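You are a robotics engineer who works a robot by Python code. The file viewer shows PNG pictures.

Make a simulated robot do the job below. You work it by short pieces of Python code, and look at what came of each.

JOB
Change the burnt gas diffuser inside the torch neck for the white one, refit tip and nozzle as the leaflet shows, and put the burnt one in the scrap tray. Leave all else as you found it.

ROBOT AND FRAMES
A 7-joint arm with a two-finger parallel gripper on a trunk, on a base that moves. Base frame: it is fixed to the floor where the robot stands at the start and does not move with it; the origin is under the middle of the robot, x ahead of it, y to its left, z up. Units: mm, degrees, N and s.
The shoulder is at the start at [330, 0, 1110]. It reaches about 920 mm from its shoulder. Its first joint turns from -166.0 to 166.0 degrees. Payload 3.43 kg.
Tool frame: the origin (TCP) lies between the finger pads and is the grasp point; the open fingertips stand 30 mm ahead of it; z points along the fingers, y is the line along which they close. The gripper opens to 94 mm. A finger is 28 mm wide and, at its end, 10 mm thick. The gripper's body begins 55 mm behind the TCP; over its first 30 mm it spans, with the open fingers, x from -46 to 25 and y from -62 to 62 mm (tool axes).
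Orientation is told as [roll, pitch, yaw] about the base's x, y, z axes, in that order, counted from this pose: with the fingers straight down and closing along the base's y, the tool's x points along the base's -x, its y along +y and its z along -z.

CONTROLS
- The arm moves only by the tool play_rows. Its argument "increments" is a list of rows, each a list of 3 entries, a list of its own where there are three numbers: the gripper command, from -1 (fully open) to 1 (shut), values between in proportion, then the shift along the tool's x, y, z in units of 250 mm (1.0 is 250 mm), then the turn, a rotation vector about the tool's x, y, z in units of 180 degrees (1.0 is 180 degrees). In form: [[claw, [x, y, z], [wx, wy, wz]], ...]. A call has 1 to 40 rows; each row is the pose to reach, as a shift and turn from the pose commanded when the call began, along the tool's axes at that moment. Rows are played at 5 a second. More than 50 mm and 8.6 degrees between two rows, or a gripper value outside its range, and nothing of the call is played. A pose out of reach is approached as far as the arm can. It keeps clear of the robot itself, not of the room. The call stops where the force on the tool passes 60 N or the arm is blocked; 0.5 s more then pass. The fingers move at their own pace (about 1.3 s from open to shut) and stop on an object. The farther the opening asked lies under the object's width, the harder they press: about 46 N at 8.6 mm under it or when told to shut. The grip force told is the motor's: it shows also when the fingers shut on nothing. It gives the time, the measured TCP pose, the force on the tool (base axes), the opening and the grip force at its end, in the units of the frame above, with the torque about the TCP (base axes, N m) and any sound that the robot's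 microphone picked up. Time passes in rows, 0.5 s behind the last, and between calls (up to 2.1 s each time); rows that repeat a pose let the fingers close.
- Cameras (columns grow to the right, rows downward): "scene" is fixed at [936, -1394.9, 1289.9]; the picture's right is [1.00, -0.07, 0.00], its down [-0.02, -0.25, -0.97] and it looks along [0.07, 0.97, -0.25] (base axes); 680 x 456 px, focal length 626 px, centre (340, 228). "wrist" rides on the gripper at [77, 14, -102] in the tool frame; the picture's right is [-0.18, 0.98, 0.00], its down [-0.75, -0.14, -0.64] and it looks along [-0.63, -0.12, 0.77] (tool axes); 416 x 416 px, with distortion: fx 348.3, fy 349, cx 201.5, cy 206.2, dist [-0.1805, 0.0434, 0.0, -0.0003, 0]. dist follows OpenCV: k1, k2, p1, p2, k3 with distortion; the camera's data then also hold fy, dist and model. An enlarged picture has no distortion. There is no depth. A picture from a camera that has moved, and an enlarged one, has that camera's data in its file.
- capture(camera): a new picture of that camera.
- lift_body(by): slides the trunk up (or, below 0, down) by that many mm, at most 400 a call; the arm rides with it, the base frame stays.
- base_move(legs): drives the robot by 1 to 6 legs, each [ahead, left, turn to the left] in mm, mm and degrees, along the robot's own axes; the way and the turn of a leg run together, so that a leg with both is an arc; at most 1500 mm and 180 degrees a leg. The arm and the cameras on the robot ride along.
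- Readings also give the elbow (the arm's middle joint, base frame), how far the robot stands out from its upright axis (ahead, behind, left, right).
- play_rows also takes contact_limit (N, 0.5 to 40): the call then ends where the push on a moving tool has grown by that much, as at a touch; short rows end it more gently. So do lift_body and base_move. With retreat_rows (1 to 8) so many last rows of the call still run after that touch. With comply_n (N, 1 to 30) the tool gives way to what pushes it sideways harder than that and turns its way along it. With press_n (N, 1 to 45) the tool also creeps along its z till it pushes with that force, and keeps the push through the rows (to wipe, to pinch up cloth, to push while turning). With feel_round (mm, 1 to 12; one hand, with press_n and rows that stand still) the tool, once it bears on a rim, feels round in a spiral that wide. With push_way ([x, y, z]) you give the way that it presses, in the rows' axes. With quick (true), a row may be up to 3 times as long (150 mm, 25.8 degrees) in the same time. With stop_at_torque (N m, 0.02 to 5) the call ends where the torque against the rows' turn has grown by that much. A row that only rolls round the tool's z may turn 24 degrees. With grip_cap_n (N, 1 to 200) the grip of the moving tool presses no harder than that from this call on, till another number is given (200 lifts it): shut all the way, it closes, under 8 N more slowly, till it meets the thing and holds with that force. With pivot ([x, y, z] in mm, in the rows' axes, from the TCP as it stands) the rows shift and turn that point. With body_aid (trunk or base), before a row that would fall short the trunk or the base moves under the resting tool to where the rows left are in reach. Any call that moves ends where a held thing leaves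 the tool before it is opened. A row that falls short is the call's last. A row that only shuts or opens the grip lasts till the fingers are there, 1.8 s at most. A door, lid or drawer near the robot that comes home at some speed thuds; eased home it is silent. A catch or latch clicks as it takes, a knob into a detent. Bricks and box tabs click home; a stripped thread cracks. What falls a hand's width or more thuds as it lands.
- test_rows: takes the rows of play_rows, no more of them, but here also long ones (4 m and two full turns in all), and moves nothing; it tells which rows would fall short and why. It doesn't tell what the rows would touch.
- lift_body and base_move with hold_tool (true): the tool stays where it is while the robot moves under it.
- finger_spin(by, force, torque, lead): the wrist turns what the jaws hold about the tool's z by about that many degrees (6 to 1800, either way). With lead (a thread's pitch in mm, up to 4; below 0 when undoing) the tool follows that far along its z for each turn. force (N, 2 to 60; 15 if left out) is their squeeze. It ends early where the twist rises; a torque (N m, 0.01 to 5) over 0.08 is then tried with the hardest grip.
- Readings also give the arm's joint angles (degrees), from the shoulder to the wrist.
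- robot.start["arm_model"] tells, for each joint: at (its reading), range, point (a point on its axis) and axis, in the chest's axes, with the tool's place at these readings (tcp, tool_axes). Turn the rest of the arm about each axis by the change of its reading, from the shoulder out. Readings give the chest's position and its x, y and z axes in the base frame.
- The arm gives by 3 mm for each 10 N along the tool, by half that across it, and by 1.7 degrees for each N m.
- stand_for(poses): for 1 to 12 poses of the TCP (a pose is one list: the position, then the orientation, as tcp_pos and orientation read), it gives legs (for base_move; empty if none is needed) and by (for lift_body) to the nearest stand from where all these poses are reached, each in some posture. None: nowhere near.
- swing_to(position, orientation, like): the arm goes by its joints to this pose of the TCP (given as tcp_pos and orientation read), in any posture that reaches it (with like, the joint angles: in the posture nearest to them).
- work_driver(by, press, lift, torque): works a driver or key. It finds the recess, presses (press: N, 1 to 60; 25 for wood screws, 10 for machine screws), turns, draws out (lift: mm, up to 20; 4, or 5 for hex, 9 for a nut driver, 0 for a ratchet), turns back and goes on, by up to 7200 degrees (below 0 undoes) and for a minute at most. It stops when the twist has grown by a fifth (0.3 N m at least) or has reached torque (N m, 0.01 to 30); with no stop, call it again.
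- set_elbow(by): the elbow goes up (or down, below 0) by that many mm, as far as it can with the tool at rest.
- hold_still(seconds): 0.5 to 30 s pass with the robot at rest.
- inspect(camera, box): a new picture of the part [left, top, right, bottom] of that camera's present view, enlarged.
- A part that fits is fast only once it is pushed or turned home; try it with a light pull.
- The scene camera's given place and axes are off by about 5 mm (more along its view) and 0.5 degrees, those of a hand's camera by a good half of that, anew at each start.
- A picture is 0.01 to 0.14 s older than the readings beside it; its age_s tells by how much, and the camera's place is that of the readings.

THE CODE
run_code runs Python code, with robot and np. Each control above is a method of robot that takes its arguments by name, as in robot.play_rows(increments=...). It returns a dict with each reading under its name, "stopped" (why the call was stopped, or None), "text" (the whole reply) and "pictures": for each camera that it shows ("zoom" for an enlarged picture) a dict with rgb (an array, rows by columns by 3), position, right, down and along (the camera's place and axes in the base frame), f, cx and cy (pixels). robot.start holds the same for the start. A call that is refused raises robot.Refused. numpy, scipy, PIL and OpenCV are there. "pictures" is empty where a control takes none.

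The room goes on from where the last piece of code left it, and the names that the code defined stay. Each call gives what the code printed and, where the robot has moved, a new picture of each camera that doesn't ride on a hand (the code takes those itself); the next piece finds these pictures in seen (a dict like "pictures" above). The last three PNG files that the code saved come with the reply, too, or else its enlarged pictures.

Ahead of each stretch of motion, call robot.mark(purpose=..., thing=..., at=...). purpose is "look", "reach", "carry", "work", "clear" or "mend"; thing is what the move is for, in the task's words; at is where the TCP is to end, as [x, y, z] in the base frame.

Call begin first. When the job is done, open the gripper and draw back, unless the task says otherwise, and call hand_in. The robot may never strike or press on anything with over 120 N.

Request:
begin()

```text
The code runs in /workdir/runs/start0.
t: 0.0
tcp_pos: [582.2, -299.7, 1177.0]
orientation: [0.0, 0.1, -0.1]
wrist_force: [-0.4, -0.5, -1.3]
moment: [0.01, -0.02, -0.02]
width: 94.1
grasp_force: 0.0
joint angles: [102.8, 104.7, -51.4, 117.9, 123.8, -114.5, 27.8]
elbow: [278.5, -352.1, 1221.6]
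trunk travel left (down, up): [-305.0, 305.0]
robot x, y, heading: [-0.0, 0.0, -0.1]
stands out: [630.0, 450.0, 290.0, 430.0]
chest position: [328.9, 0.1, 1110.3]
chest axes: [[1.0, 0.0, -0.0001], [0.0, 1.0, 0.0001], [0.0001, -0.0001, 1.0]]
at 0 s; pictures: scene
```

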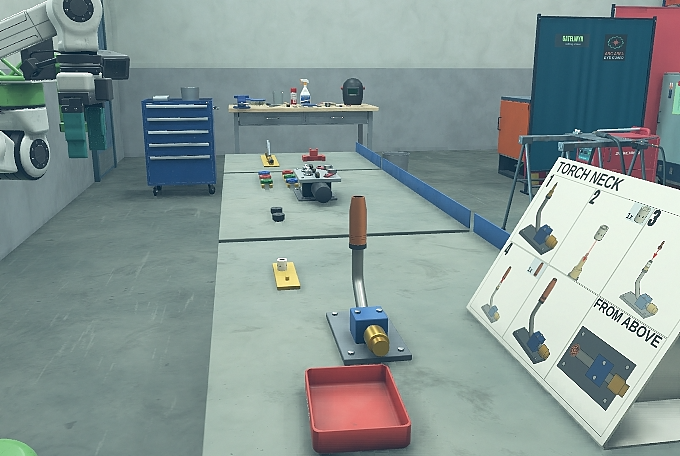

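```python
from PIL import Image
import json
def sv(p,name,scale=1):
    im=Image.fromarray(np.asarray(p['rgb']).astype(np.uint8))
    if scale!=1: im=im.resize((int(im.width*scale),int(im.height*scale)),Image.LANCZOS)
    im.save(name); return im
def zoom(cam,box,name):
    r=robot.inspect(camera=cam,box=box); p=r['pictures']['zoom']; sv(p,name); return p
p=zoom('scene',[460,150,680,450],'a.png')
print({k:(v if k!='rgb' else v.shape) for k,v in p.items()})
p=zoom('scene',[300,185,430,375],'b.png')
r=robot.capture(camera='wrist'); sv(r['pictures']['wrist'],'c.png',2)
print({k:(v if k!='rgb' else v.shape) for k,v in r['pictures']['wrist'].items()})
print(robot.start.keys()); print(robot.start['arm_model'])
print({k:(v if k!='rgb' else v.shape) for k,v in robot.start['pictures']['scene'].items()})
```

```text
{'position': array([  936. , -1394.9,  1289.9]), 'right': array([ 0.9977, -0.0672,  0.    ]), 'down': array([-0.0167, -0.2482, -0.9686]), 'along': array([ 0.0651,  0.9664, -0.2487]), 'f': 952.2, 'cx': 163.2, 'cy': 118.6, 'age_s': 0.098, 'rgb': (456, 680, 3)}
{'position': array([ 505.5, -285.1, 1279. ]), 'right': array([0.1849, 0.9828, 0.0016]), 'down': array([ 0.7528, -0.1426,  0.6426]), 'along': array([ 0.6317, -0.1176, -0.7662]), 'f': 348.3, 'cx': 201.5, 'cy': 206.2, 'fy': 349.0, 'dist': array([-0.1805,  0.0434,  0.    , -0.0003,  0.    ]), 'model': 'radial', 'age_s': 0.112, 'rgb': (416, 416, 3)}
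dict_keys(['stopped', 'text', 't', 'tcp_pos', 'orientation', 'wrist_force', 'moment', 'width', 'grasp_force', 'joint angles', 'elbow', 'trunk travel left (down, up)', 'robot x, y, heading', 'stands out', 'chest position', 'chest axes', 'pictures', 'arm_model'])
{'at': [102.8, 104.68, -51.4, 117.86, 123.79, -114.52, 27.79], 'range': [[-164.0, 164.0], [-66.0, 124.0], [-147.0, 147.0], [2.0, 147.0], [-164.0, 164.0], [-115.0, 115.0], [-172.0, 172.0]], 'point': [[-0.1, 0.1, 100.3], [-0.1, 0.1, 0.3], [-24.0, -104.9, 28.5], [-49.8, -350.6, 116.9], [41.8, -337.6, 179.6], [252.0, -299.8, 272.5], [252.0, -299.9, 202.5]], 'axis': [[0.0001, -0.0001, -1.0], [-0.9751, 0.2216, -0.0001], [-0.2144, -0.9433, 0.2535], [-0.5646, 0.3314, 0.7559], [0.8049, 0.4241, 0.4152], [0.4661, -0.8847, 0.0002], [0.0002, -0.0002, -1.0]], 'slides': [False, False, False, False, False, False, False], 'tcp': [252.1, -299.9, 67.5], 'tool_axes': [[-1.0, 0.0001, -0.0002], [0.0001, 1.0, -0.0002], [0.0002, -0.0002, -1.0]]}
{'position': array([  936. , -1394.9,  1289.9]), 'right': array([ 0.9977, -0.0672,  0.    ]), 'down': array([-0.0167, -0.2482, -0.9686]), 'along': array([ 0.0651,  0.9664, -0.2487]), 'f': 626.4, 'cx': 340.0, 'cy': 228.0, 'age_s': 0.098, 'rgb': (456, 680, 3)}
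at 0 s; pictures: a.png, b.png, c.png
```

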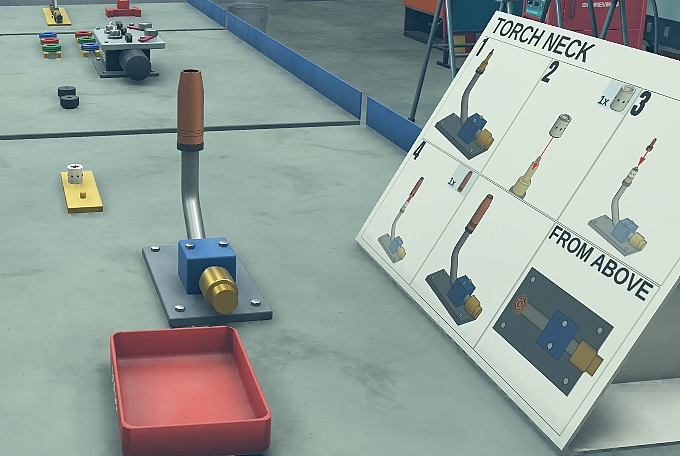

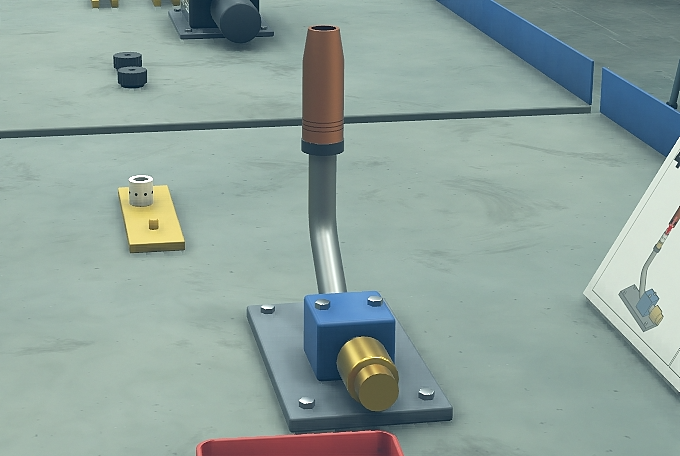

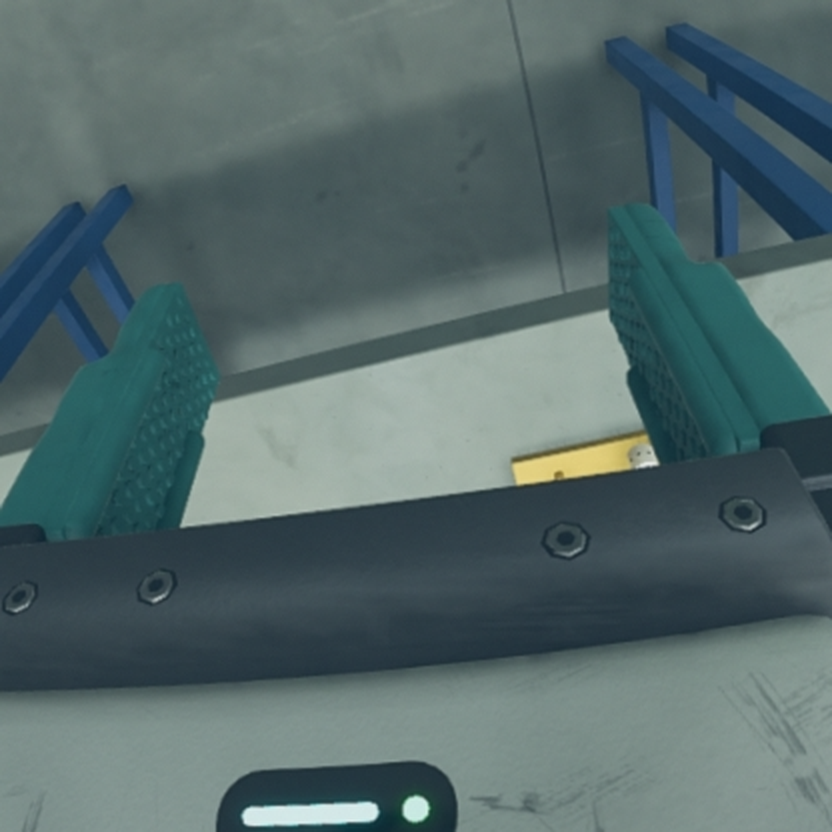

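```python
p=zoom('scene',[505,175,615,265],'a.png')
p=zoom('scene',[555,190,675,290],'b.png')
p=zoom('scene',[465,240,585,370],'c.png')
```

```text
at 0 s; pictures: a.png, b.png, c.png
```

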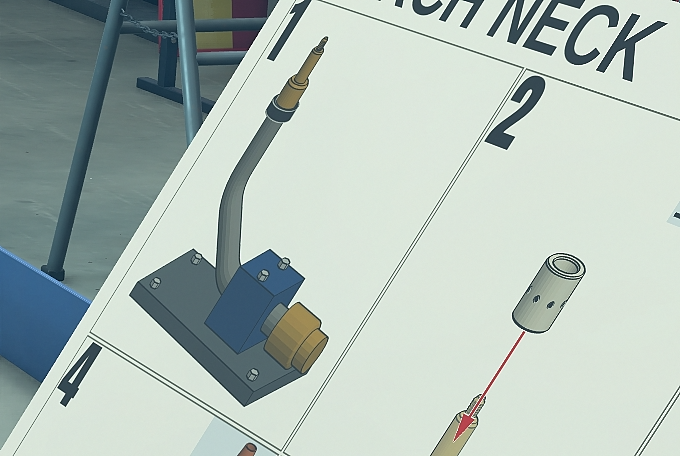

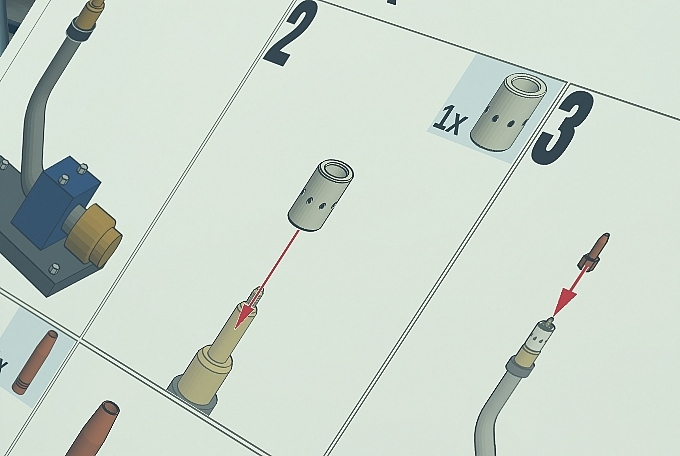

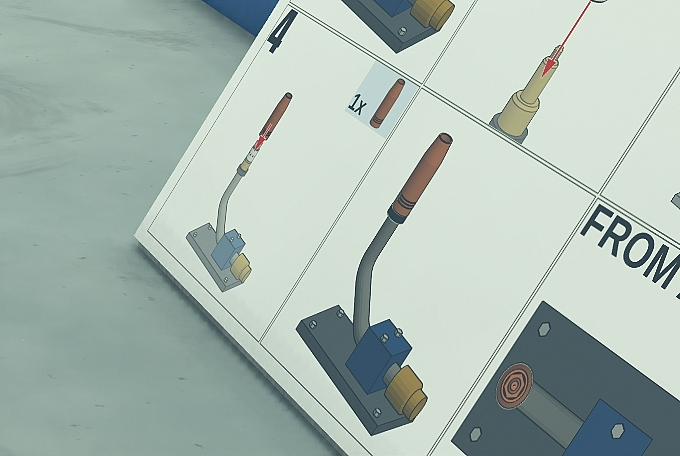

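```python
pn=zoom('scene',[320,188,400,262],'a.png')
pd=zoom('scene',[255,250,320,295],'b.png')
p=zoom('scene',[600,230,680,330],'c.png')
for q in (pn,pd): print(q['f'],q['cx'],q['cy'])
```

```text
3860.1 216.8 246.5
6347.8 872.0 -222.9
at 0 s; pictures: a.png, b.png, c.png
```

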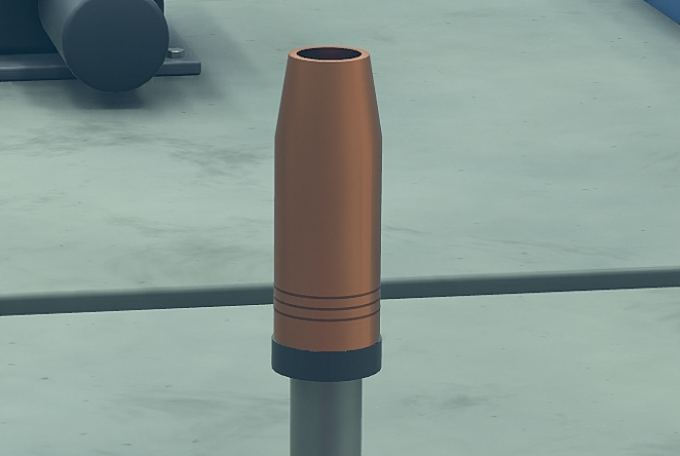

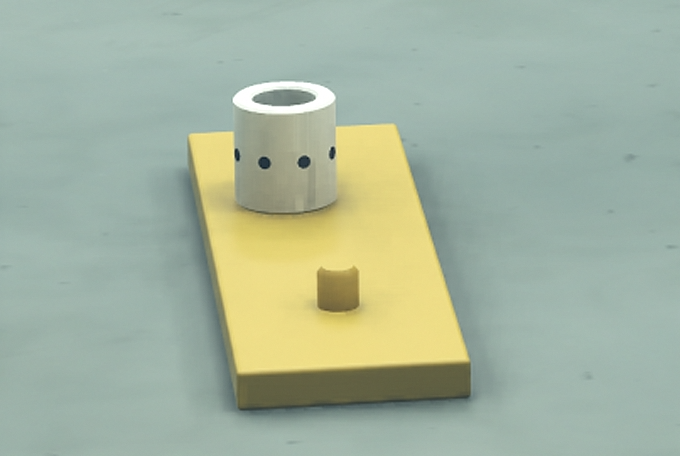

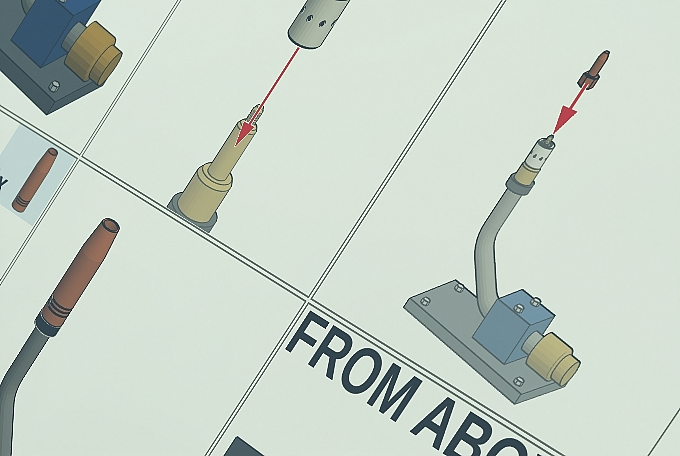

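```python
p=zoom('scene',[635,232,680,282],'a.png')
p=zoom('scene',[545,290,675,420],'b.png')
p=zoom('scene',[285,350,435,456],'c.png')
```

```text
at 0 s; pictures: a.png, b.png, c.png
```

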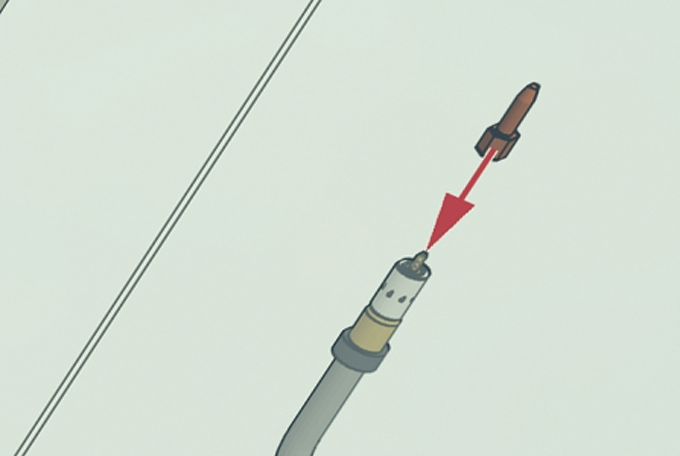

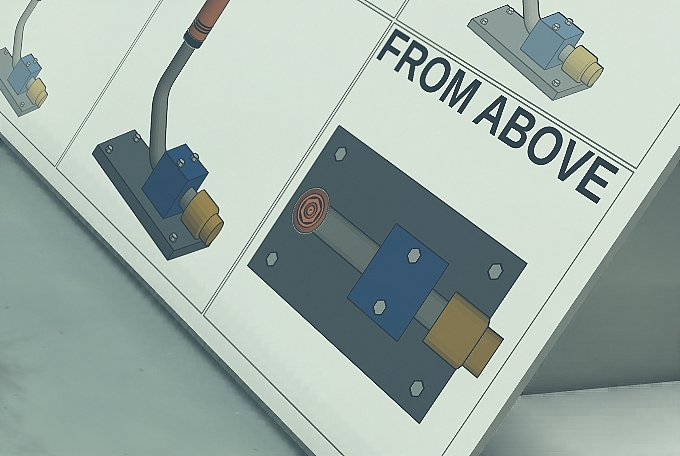

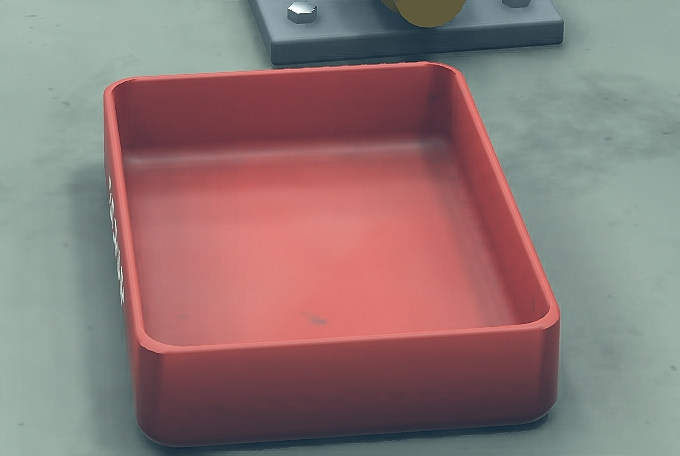

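```python
p=zoom('scene',[240,135,370,230],'a.png')
pw=zoom('wrist',[245,195,345,265],'b.png')
print({k:(v if k!='rgb' else v.shape) for k,v in pw.items()})
p=zoom('scene',[0,0,240,200],'c.png')
```

```text
{'position': array([ 505.5, -285.1, 1279. ]), 'right': array([0.1849, 0.9828, 0.0016]), 'down': array([ 0.7528, -0.1426,  0.6426]), 'along': array([ 0.6317, -0.1176, -0.7662]), 'f': 1375.6, 'cx': -172.6, 'cy': 110.4, 'age_s': 0.112, 'rgb': (416, 416, 3)}
at 0 s; pictures: a.png, b.png, c.png
```

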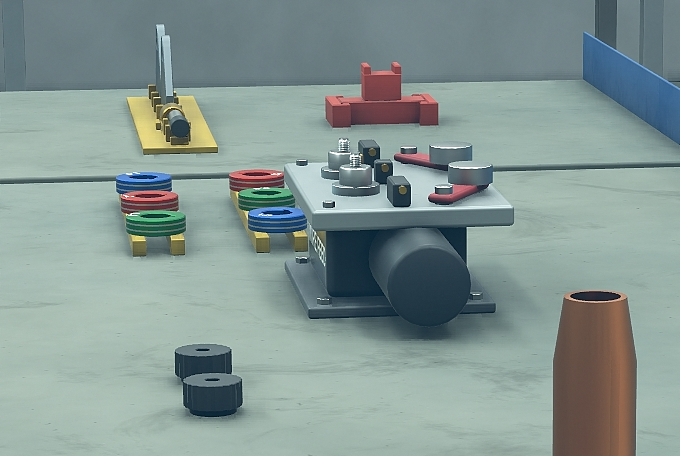

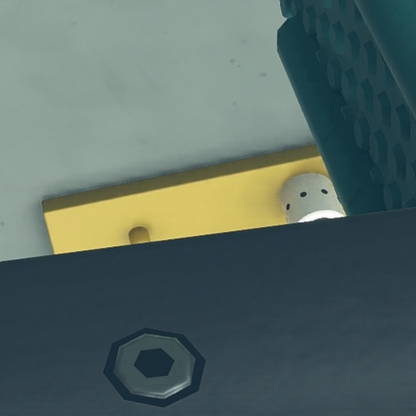

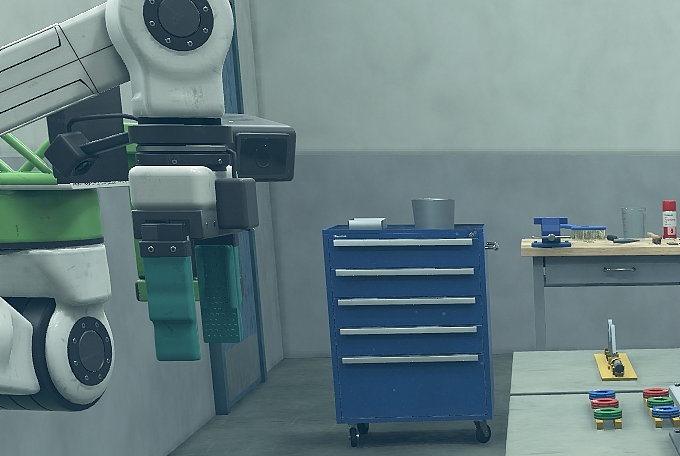

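```python
import cv2
from scipy.spatial.transform import Rotation as Rot
def ray(p,u,v):
    if 'dist' in p and p.get('dist') is not None:
        K=np.array([[p['f'],0,p['cx']],[0,p.get('fy',p['f']),p['cy']],[0,0,1.]])
        x,y=cv2.undistortPoints(np.array([[[u,v]]],float),K,np.array(p['dist'],float))[0,0]
    else:
        x=(u-p['cx'])/p['f']; y=(v-p['cy'])/p['f']
    d=np.array(p['right'])*x+np.array(p['down'])*y+np.array(p['along'])
    return np.array(p['position'],float),d/np.linalg.norm(d)
def tri(*rs):
    A=np.zeros((3,3));b=np.zeros(3)
    for o,d in rs:
        M=np.eye(3)-np.outer(d,d);A+=M;b+=M@o
    X=np.linalg.solve(A,b)
    return X,[round(float(np.linalg.norm(np.cross(X-o,d))),1) for o,d in rs]
def onz(p,u,v,z):
    o,d=ray(p,u,v); return o+d*(z-o[2])/d[2]
def ony(p,u,v,y):
    o,d=ray(p,u,v); return o+d*(y-o[1])/d[1]
def proj(p,X):
    X=np.array(X,float)-p['position']; c=np.array([X@p['right'],X@p['down'],X@p['along']])
    x,y=c[0]/c[2],c[1]/c[2]
    if 'dist' in p and p.get('dist') is not None:
        k1,k2,p1,p2,k3=p['dist']; r2=x*x+y*y; s=1+k1*r2+k2*r2*r2+k3*r2**3
        x,y=x*s+2*p1*x*y+p2*(r2+2*x*x),y*s+p1*(r2+2*y*y)+2*p2*x*y
    return np.array([p['f']*x+p['cx'],p.get('fy',p['f'])*y+p['cy']])
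np.set_printoptions(precision=2,suppress=True)
print(tri(ray(pw,44,212),ray(pd,236,375)))
print(tri(ray(pw,42,200),ray(pd,239,409)))
print('peg base',tri(ray(pw,138,234),ray(pd,338,306)))
print('diff base',tri(ray(pw,305,191),ray(pd,286,201)))
S0=robot.start['pictures']['scene']
```

```text
(array([ 893.58, -270.93,  888.41]), [1.0, 1.0])
(array([ 893.86, -270.84,  881.52]), [0.9, 0.9])
peg base (array([ 912.03, -235.1 ,  889.17]), [1.0, 1.0])
diff base (array([ 900.55, -170.24,  889.17]), [0.9, 0.9])
at 0 s; pictures: none, as the robot has not moved
```

```python
pb=zoom('scene',[315,295,425,370],'a.png')
pt=zoom('scene',[285,350,435,456],'b.png')
pl=zoom('scene',[550,315,645,415],'c.png')
for uv in [(104,82),(458,62),(560,318),(140,352)]: print('tray rim',onz(pt,*uv,881+30))
for uv in [(145,447),(556,420)]: print('tray foot',onz(pt,*uv,881))
for uv in [(467,307),(602,447),(204,456),(219,241),(470,231)]: print('table',uv,onz(S0,*uv,881))
```

```text
tray rim [ 940.71 -652.81  911.  ]
tray rim [1048.93 -646.96  911.  ]
tray rim [1054.94 -789.67  911.  ]
tray rim [ 947.73 -797.85  911.  ]
tray foot [ 948.8  -793.44  881.  ]
tray foot [1054.89 -788.91  881.  ]
table (467, 307) [1228.49 -378.9   881.  ]
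table (602, 447) [1267.78 -802.08  881.  ]
table (204, 456) [ 828.82 -789.19  881.  ]
table (219, 241) [741.33  87.09 881.  ]
table (470, 231) [1375.15  140.48  881.  ]
at 0 s; pictures: a.png, b.png, c.png
```

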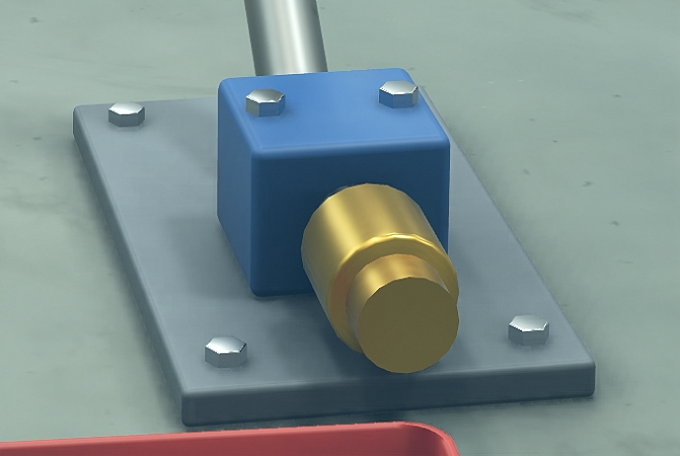

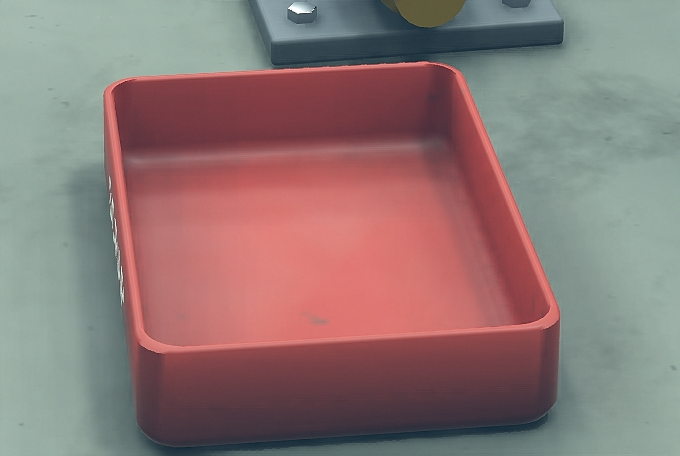

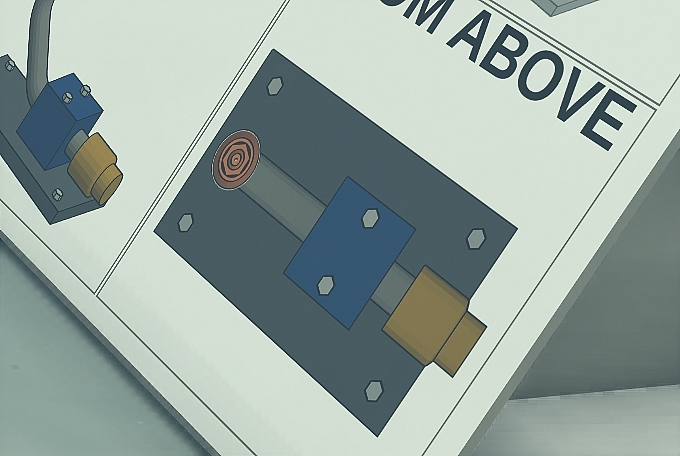

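```python
print(onz(pb,183,425,881),onz(pb,594,394,881))
A=onz(pb,183,392,889);B=onz(pb,596,362,889);C=onz(pb,73,106,889)
print(A,B,C,np.linalg.norm(B-A),np.linalg.norm(C-A))
D=B+C-A
H=cv2.getPerspectiveTransform(np.float32([[378,436],[518,229],[154,232],[273,49]]),np.float32([A[:2],B[:2],C[:2],D[:2]]))
n=cv2.perspectiveTransform(np.float32([[[236,160]]]),H)[0,0];print(n)
for nm,uv in dict(top=(329,54),topL=(288,54),topR=(370,54),coneL=(275,135),coneR=(382,135),botL=(274,338),botR=(380,338),colL=(272,368),colR=(381,368)).items():
    print(nm,ony(pn,*uv,n[1]))
print('diff')
for nm,uv in dict(topL=(232,98),topR=(336,98),inL=(252,98),inR=(316,98),botL=(235,200),botR=(337,200)).items():
    print(nm,ony(pd,*uv,-170))
for nm,uv in dict(topL=(317,268),topR=(358,268),botL=(318,305),botR=(359,305)).items():
    print(nm,ony(pd,*uv,-235))
for uv in [(236,375),(470,362),(188,133),(396,124)]: print(onz(pd,*uv,889))
poses=[[n[0],n[1],1080,0,0,0],[n[0],n[1],1200,0,0,0],[900,-170,920,0,0,0],[912,-235,920,0,0,0],[1000,-720,930,0,0,0],[960,-330,950,0,0,0]]
print(robot.stand_for(poses=[[float(x) for x in p] for p in poses]))
```

```text
[ 996.49 -585.16  881.  ] [1094.95 -575.78  881.  ]
[ 996.53 -584.35  889.  ] [1095.29 -575.25  889.  ] [ 979.01 -407.16  889.  ] 99.18062572772143 178.05971236766308
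[1030.28 -422.22]
top [1030.53 -422.22 1090.35]
topL [1019.92 -422.22 1090.5 ]
topR [1041.16 -422.22 1090.21]
coneL [1016.64 -422.22 1069.15]
coneR [1044.5  -422.22 1068.73]
botL [1016.58 -422.22 1014.52]
botR [1044.56 -422.22 1013.98]
colL [1016.08 -422.22 1006.32]
colR [1044.91 -422.22 1005.76]
diff
topL [ 889.67 -170.    910.35]
topR [ 910.48 -170.    909.91]
inL [ 893.67 -170.    910.26]
inR [ 906.48 -170.    909.99]
botL [ 889.73 -170.    888.82]
botR [ 910.23 -170.    888.37]
topL [ 907.5  -235.    896.07]
topR [ 915.33 -235.    895.89]
botL [ 907.52 -235.    888.59]
botR [ 915.37 -235.    888.4 ]
[ 893.03 -274.8   889.  ]
[ 936.45 -270.57  889.  ]
[ 878.65 -125.11  889.  ]
[ 921.88 -121.79  889.  ]
{'stopped': None, 'text': 'legs: [[300.0, -300.0, 0.0]]\nby: 0.0', 'legs': [[300.0, -300.0, 0.0]], 'by': 0.0, 'pictures': {}}
at 0 s; pictures: scene
```

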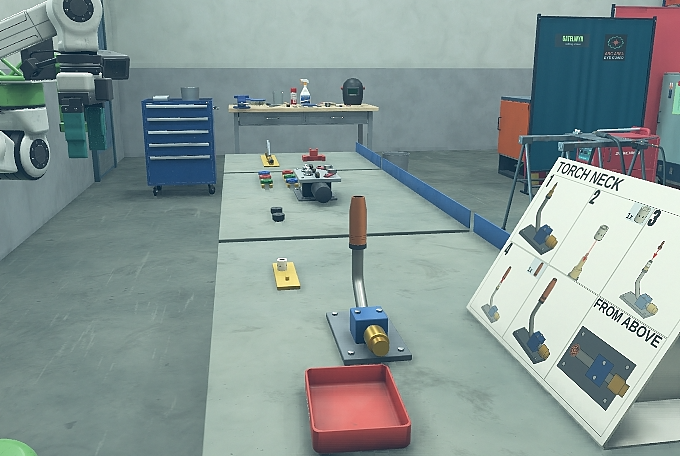

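```python
R0=np.diag([-1.,1,-1])
def Rof(o): return Rot.from_euler('xyz',o,degrees=True).as_matrix()@R0
last=dict(robot.start)
def upd(r):
    global last
    if 'tcp_pos' in r: last=r
    return r
def show(r):
    print({k:r.get(k) for k in ('stopped','t','tcp_pos','orientation','wrist_force','moment','width','grasp_force','joint angles')})
def mkrow(P0,Rc,P,R,claw):
    s=Rc.T@(np.array(P,float)-P0)/250
    w=Rot.from_matrix(Rc.T@R).as_rotvec(degrees=True)/180
    return [float(claw),[float(x) for x in s],[float(x) for x in w]]
def clawof(w): return float(np.clip(1-2*w/94.,-1,1))
P0=np.array(last['tcp_pos']);Rc=Rof(last['orientation'])
wp=[[1030,-422,1150],[1030,-422,1060],[1030,-422,1170],[990,-250,1100],[990,-250,930],[912,-235,930],[900,-170,925],[900,-170,1050],[1030,-422,1130],[1000,-720,1050],[1000,-720,925]]
for sh in ([200,-350,0],[200,-350,100],[200,-350,150],[160,-380,100]):
    rows=[mkrow(P0,Rc,np.array(w)-sh,Rof([0,0,0]),-1) for w in wp]
    r=robot.test_rows(increments=rows); print(sh,r['text'])
p=zoom('scene',[0,380,110,456],'a.png')
for z in (150,250,350): print(onz(S0,37,455,z))
```

```text
[200, -350, 0] every row is in reach
[200, -350, 100] every row is in reach
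[200, -350, 150] every row is in reach
[160, -380, 100] every row is in reach
[130.92 332.81 150.  ]
[201.55 181.24 250.  ]
[272.18  29.68 350.  ]
at 0 s; pictures: scene, a.png
```

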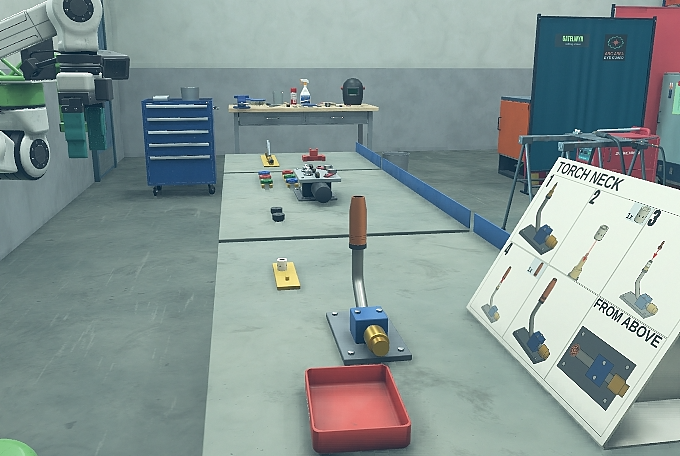

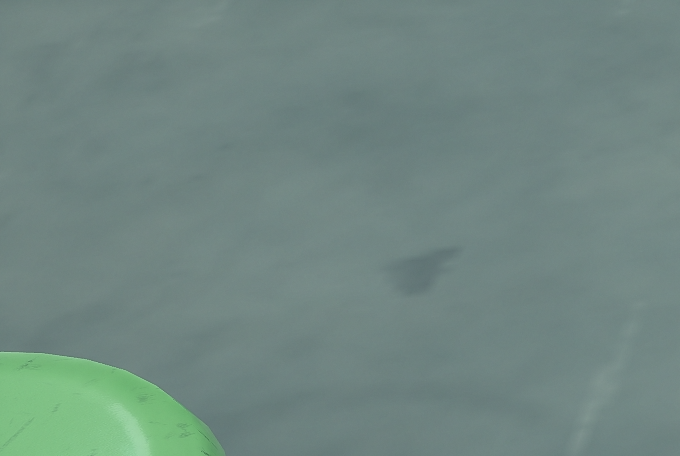

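```python
def path_pts(pts,rad=35):
    pts=[np.array(p,float) for p in pts]; out=[pts[0]]
    for i in range(1,len(pts)-1):
        a,b,c=pts[i-1],pts[i],pts[i+1]
        la,lc=np.linalg.norm(a-b),np.linalg.norm(c-b)
        ri=rad[i-1] if isinstance(rad,(list,tuple)) else rad
        ra=min(ri,la*(0.5 if i>1 else 1)); rc=min(ri,lc*(0.5 if i<len(pts)-2 else 1))
        s=b+(a-b)/la*ra; e=b+(c-b)/lc*rc
        for t in np.linspace(0,1,15): out.append((1-t)**2*s+2*t*(1-t)*b+t*t*e)
    out.append(pts[-1]); return np.array(out)
claw_now=-1.
def plan(wps,ori=(0,0,0),claw=None,speed=170,rad=35,claw_span=(0,1),minrows=2):
    P0=np.array(last['tcp_pos'],float);Rc=Rof(last['orientation'])
    Q=path_pts([P0]+list(wps),rad); s=np.r_[0,np.cumsum(np.linalg.norm(np.diff(Q,axis=0),axis=1))]
    rv=np.zeros(3) if ori is None else Rot.from_matrix(Rc.T@Rof(ori)).as_rotvec(degrees=True)
    L=s[-1]; n=int(max(minrows,np.ceil(L/(speed/5)*1.3),np.ceil(np.linalg.norm(rv)/8*1.35)))
    tt=np.linspace(0,1,201); v=np.minimum(1,np.minimum(tt,1-tt)/0.23); u=np.cumsum(v);u/=u[-1]
    c1=claw_now if claw is None else claw; rows=[]
    for k in range(1,n+1):
        f=np.interp(k/n,tt,u); P=np.array([np.interp(f*L,s,Q[:,j]) for j in range(3)])
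        g=np.clip((k/n-claw_span[0])/max(1e-6,claw_span[1]-claw_span[0]),0,1)
        rows.append(mkrow(P0,Rc,P,Rc@Rot.from_rotvec(rv*f,degrees=True).as_matrix(),claw_now+(c1-claw_now)*g))
    return rows,c1
def go(wps,ori=(0,0,0),claw=None,speed=170,rad=35,claw_span=(0,1),minrows=2,**kw):
    global claw_now
    rows,c1=plan(wps,ori,claw,speed,rad,claw_span,minrows)
    r=upd(robot.play_rows(increments=rows,**kw)); claw_now=c1; show(r); return r
def grip(c,**kw):
    global claw_now
    r=upd(robot.play_rows(increments=[[float(c),[0,0,0],[0,0,0]]],**kw)); claw_now=c; show(r); return r
robot.mark(purpose='reach',thing='nozzle',at=[1030,-422,1145])
r=upd(robot.base_move(legs=[[200,-350,0]])); print(r['text'])
if not r['stopped']:
    r=go([[1030,-422,1145]],claw=clawof(56)); print(r['text'])
    w1=robot.capture(camera='wrist')['pictures']['wrist']; sv(w1,'a.png',2)
    s1=zoom('scene',[300,130,420,260],'b.png')
```

```text
t: 2.5
tcp_pos: [782.5, -655.0, 1176.1]
orientation: [0.0, 0.1, -0.2]
wrist_force: [-0.5, 0.0, 0.4]
moment: [-0.04, 0.0, -0.01]
width: 94.1
grasp_force: 0.1
joint angles: [102.8, 104.7, -51.4, 117.8, 123.8, -114.5, 27.8]
elbow: [480.3, -706.1, 1224.4]
trunk travel left (down, up): [-305.0, 305.0]
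robot x, y, heading: [201.9, -354.2, -0.1]
stands out: [630.0, 450.0, 326.0, 429.0]
chest position: [530.7, -353.7, 1109.8]
chest axes: [[1.0, -0.0015, 0.0], [0.0015, 1.0, -0.0001], [0.0, 0.0001, 1.0]]
{'stopped': None, 't': 5.8, 'tcp_pos': [1030.0, -420.1, 1147.2], 'orientation': [-0.1, 0.1, 0.1], 'wrist_force': [-0.5, 0.8, 0.7], 'moment': [-0.04, 0.02, -0.01], 'width': 55.8, 'grasp_force': 0.1, 'joint angles': [54.6, 113.8, -72.8, 99.4, 116.8, -101.8, 51.1]}
t: 5.8
tcp_pos: [1030.0, -420.1, 1147.2]
orientation: [-0.1, 0.1, 0.1]
wrist_force: [-0.5, 0.8, 0.7]
moment: [-0.04, 0.02, -0.01]
width: 55.8
grasp_force: 0.1
joint angles: [54.6, 113.8, -72.8, 99.4, 116.8, -101.8, 51.1]
elbow: [752.9, -606.0, 1267.8]
joints allow a turn about the tool's z of: [40.0, -220.0]
trunk travel left (down, up): [-305.0, 305.0]
robot x, y, heading: [201.7, -353.7, -0.1]
stands out: [880.0, 450.0, 326.0, 329.0]
chest position: [530.7, -353.4, 1109.3]
chest axes: [[1.0, -0.0015, -0.0002], [0.0015, 1.0, 0.0], [0.0002, 0.0, 1.0]]
at 6 s; pictures: scene, a.png, b.png
```

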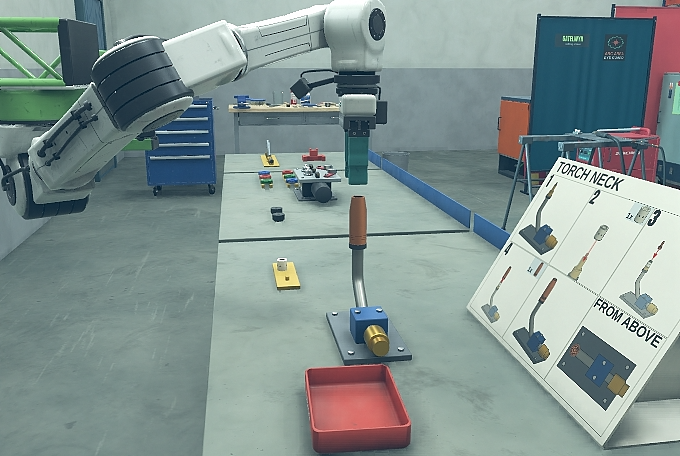

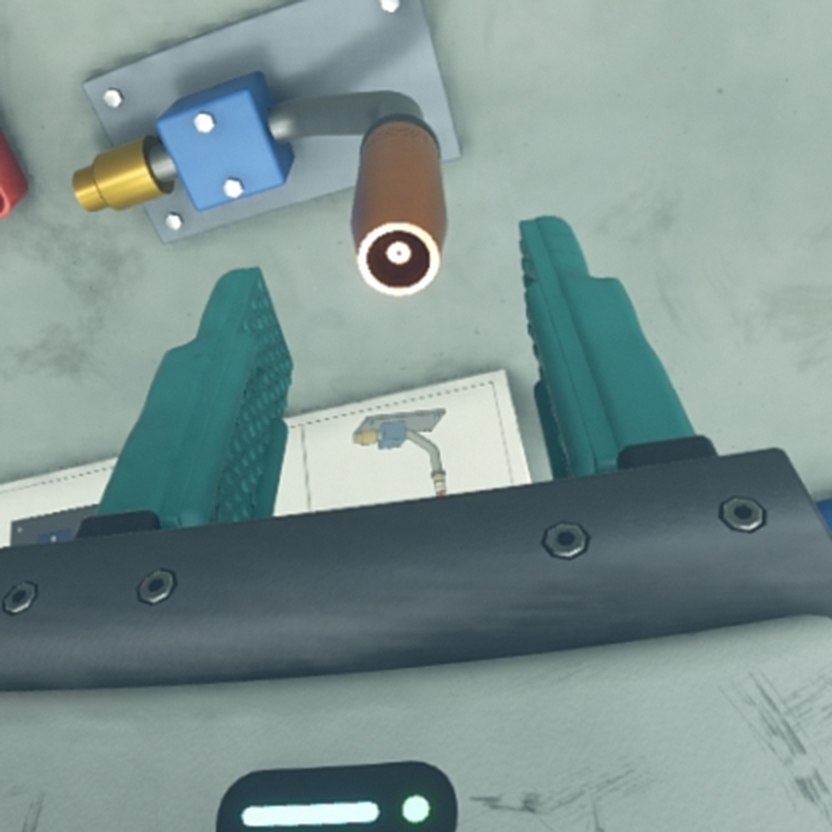

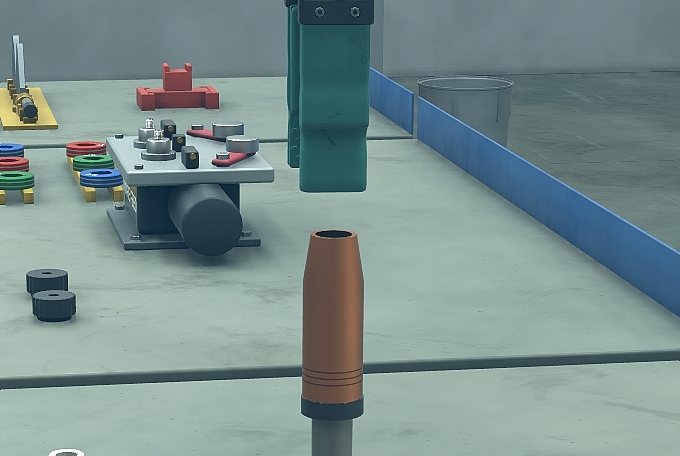

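```python
def zoom2(cam,box,name,scale=2):
    r=robot.inspect(camera=cam,box=box); p=r['pictures']['zoom']; sv(p,name,scale); upd(r); return p
r=robot.capture(camera='wrist'); print(r['text'])
wz=zoom2('wrist',[100,40,300,240],'a.png',2)
sz=zoom2('scene',[325,160,390,205],'b.png',2)
print({k:(v if k!='rgb' else v.shape) for k,v in wz.items()})
print({k:(v if k!='rgb' else v.shape) for k,v in sz.items()})
T=np.array(last['tcp_pos']);w=last['width']
for sx in (-14,14):
  for sy in (-w/2,w/2,-w/2-10,w/2+10):
    X=T+[sx,sy,-30]; print(sx,sy,proj(wz,X)*2,proj(sz,X)*2)
```

```text
taken
{'position': array([ 953.7, -405. , 1247.6]), 'right': array([ 0.18,  0.98, -0.01]), 'down': array([ 0.75, -0.14,  0.64]), 'along': array([ 0.63, -0.12, -0.77]), 'f': 682.8, 'cx': 210.9, 'cy': 346.9, 'age_s': 0.092, 'rgb': (416, 416, 3)}
{'position': array([  936. , -1394.9,  1289.9]), 'right': array([ 1.  , -0.07,  0.  ]), 'down': array([-0.02, -0.25, -0.97]), 'along': array([ 0.07,  0.97, -0.25]), 'f': 6347.8, 'cx': 162.7, 'cy': 689.1, 'age_s': 0.112, 'rgb': (456, 680, 3)}
-14 -27.9 [138.09 403.65] [538.71 467.73]
-14 27.9 [667.95 312.98] [480.6  343.14]
-14 -37.9 [ 48.38 418.99] [549.82 491.55]
-14 37.9 [768.52 295.77] [470.83 322.19]
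14 -27.9 [212.39 613.15] [905.81 463.3 ]
14 27.9 [685.38 542.  ] [828.37 339.16]
14 -37.9 [131.81 625.27] [920.61 487.02]
14 37.9 [774.58 528.58] [815.35 318.29]
at 6 s; pictures: a.png, b.png
```

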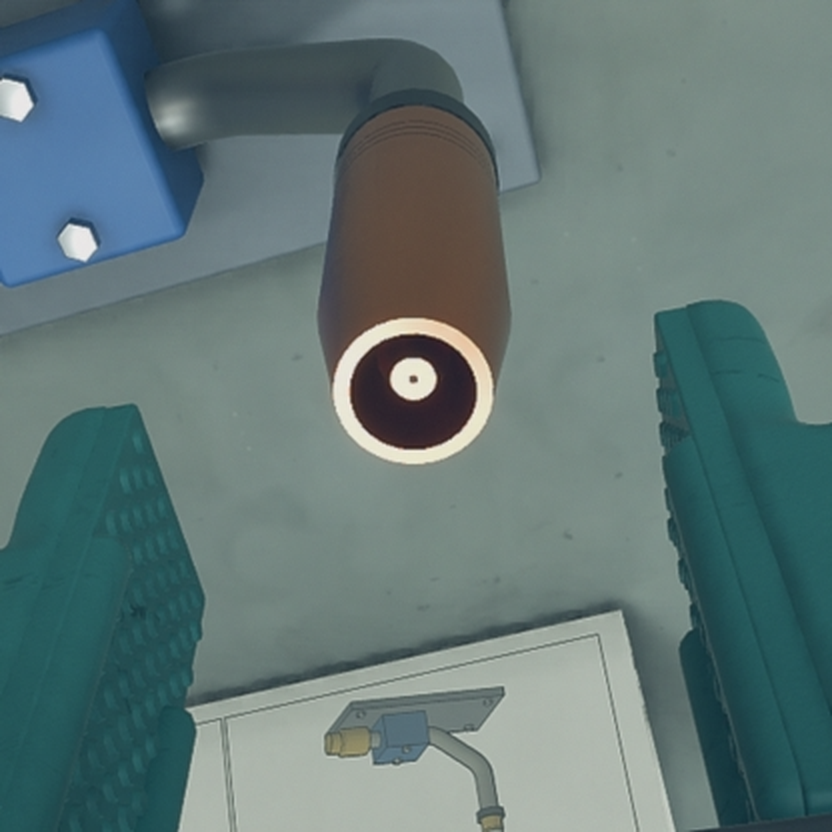

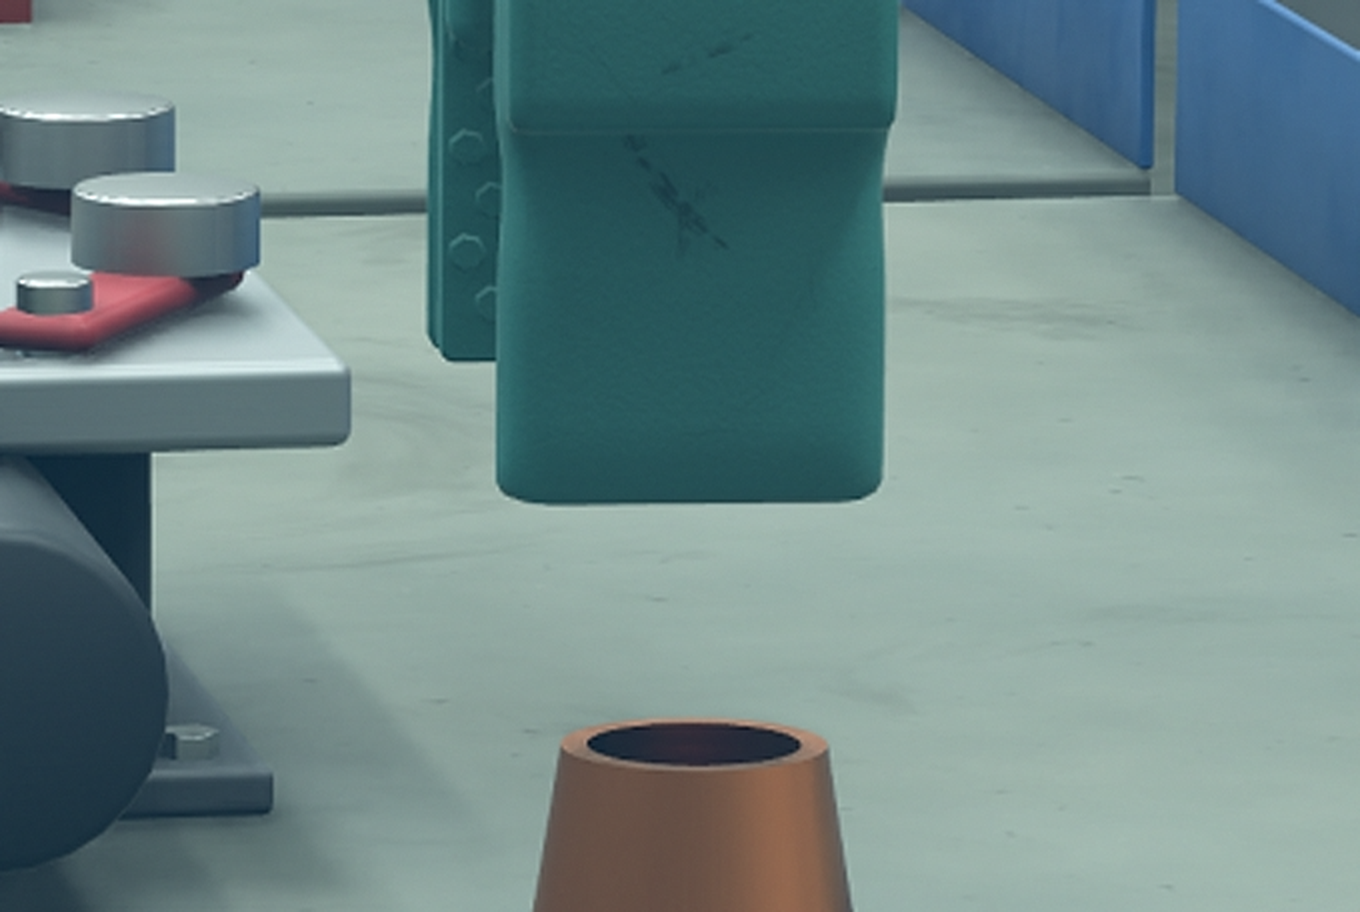

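```python
print(tri(ray(wz,413.5/2,390/2),ray(sz,695/2,744/2)))
print(tri(ray(wz,(413.5+7.5)/2,390/2),ray(sz,(695+39)/2,(744-15)/2)))
X,_=tri(ray(wz,(413.5+7.5)/2,390/2),ray(sz,(695+39)/2,(744-15)/2))
a=onz(wz,333/2,391/2,X[2]);b=onz(wz,494/2,391/2,X[2]);print('top dia wrist',np.linalg.norm(a-b))
print('top dia scene',np.linalg.norm(ony(sz,560/2,744/2,X[1])-ony(sz,830/2,744/2,X[1])))
print(last['tcp_pos'],last['orientation'])
Rc=Rof(last['orientation']); print('tcp from cam',wz['position']-Rc@np.array([77,14,-102]))
print('start', np.array([505.5,-285.1,1279.])-Rof([0,0.1,-0.1])@np.array([77,14,-102]))
print('collar',onz(wz,(416+6)/2,167/2,1014))
for uv in [(83,83),(162,243),(461,155)]: print(onz(w1,uv[0]/2,uv[1]/2,889))
```

```text
(array([1031.69, -421.8 , 1090.9 ]), [1.2, 1.2])
(array([1033.46, -420.9 , 1091.17]), [0.3, 0.3])
top dia wrist 20.283753885003296
top dia scene 21.297021470717
[1030.0, -420.1, 1147.2] [-0.1, 0.1, 0.1]
tcp from cam [1030.55 -419.04 1145.49]
start [ 582.3  -299.23 1176.87]
collar [1031.66 -420.93 1014.  ]
[1002.92 -583.01  889.  ]
[1098.72 -575.17  889.  ]
[1081.32 -400.11  889.  ]
at 6 s; pictures: none, as the robot has not moved
```

```python
# camera mount from the start reading, so a picture gives the resting TCP pose
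Rs=Rof(robot.start['orientation']); 
Mp=Rs.T@(np.array(pw['position'])-np.array(robot.start['tcp_pos']))
MR=Rs.T@np.c_[pw['right'],pw['down'],pw['along']]
def tcp_of(p):
    Rw=np.c_[p['right'],p['down'],p['along']]@MR.T
    Rw=Rot.from_matrix(Rw).as_matrix()
    return np.array(p['position'])-Rw@Mp,Rw
def refresh():
    global last
    p=robot.capture(camera='wrist')['pictures']['wrist']; P,R=tcp_of(p)
    last=dict(last); last['tcp_pos']=P; last['orientation']=Rot.from_matrix(R@R0.T).as_euler('xyz',degrees=True)
    print('rest pose',P,last['orientation']); return p
refresh()
robot.mark(purpose='reach',thing='nozzle',at=[1034,-420.5,1058])
go([[1034,-420.5,1125],[1034,-420.5,1058]],speed=110)
w2=refresh(); sv(w2,'a.png',2)
s2=zoom2('scene',[315,185,405,260],'b.png',2)
```

```text
rest pose [1030.13 -420.26 1145.49] [-0.4   0.26 -0.07]
{'stopped': None, 't': 7.7, 'tcp_pos': [1034.1, -420.9, 1058.4], 'orientation': [0.4, -0.4, 0.0], 'wrist_force': [-0.6, 0.0, 0.2], 'moment': [0.02, 0.01, -0.02], 'width': 55.8, 'grasp_force': 0.1, 'joint angles': [55.9, 106.8, -79.1, 107.4, 109.2, -94.6, 53.7]}
rest pose [1033.95 -420.56 1058.28] [ 0.2  -0.29  0.11]
at 8 s; pictures: scene, a.png, b.png
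```

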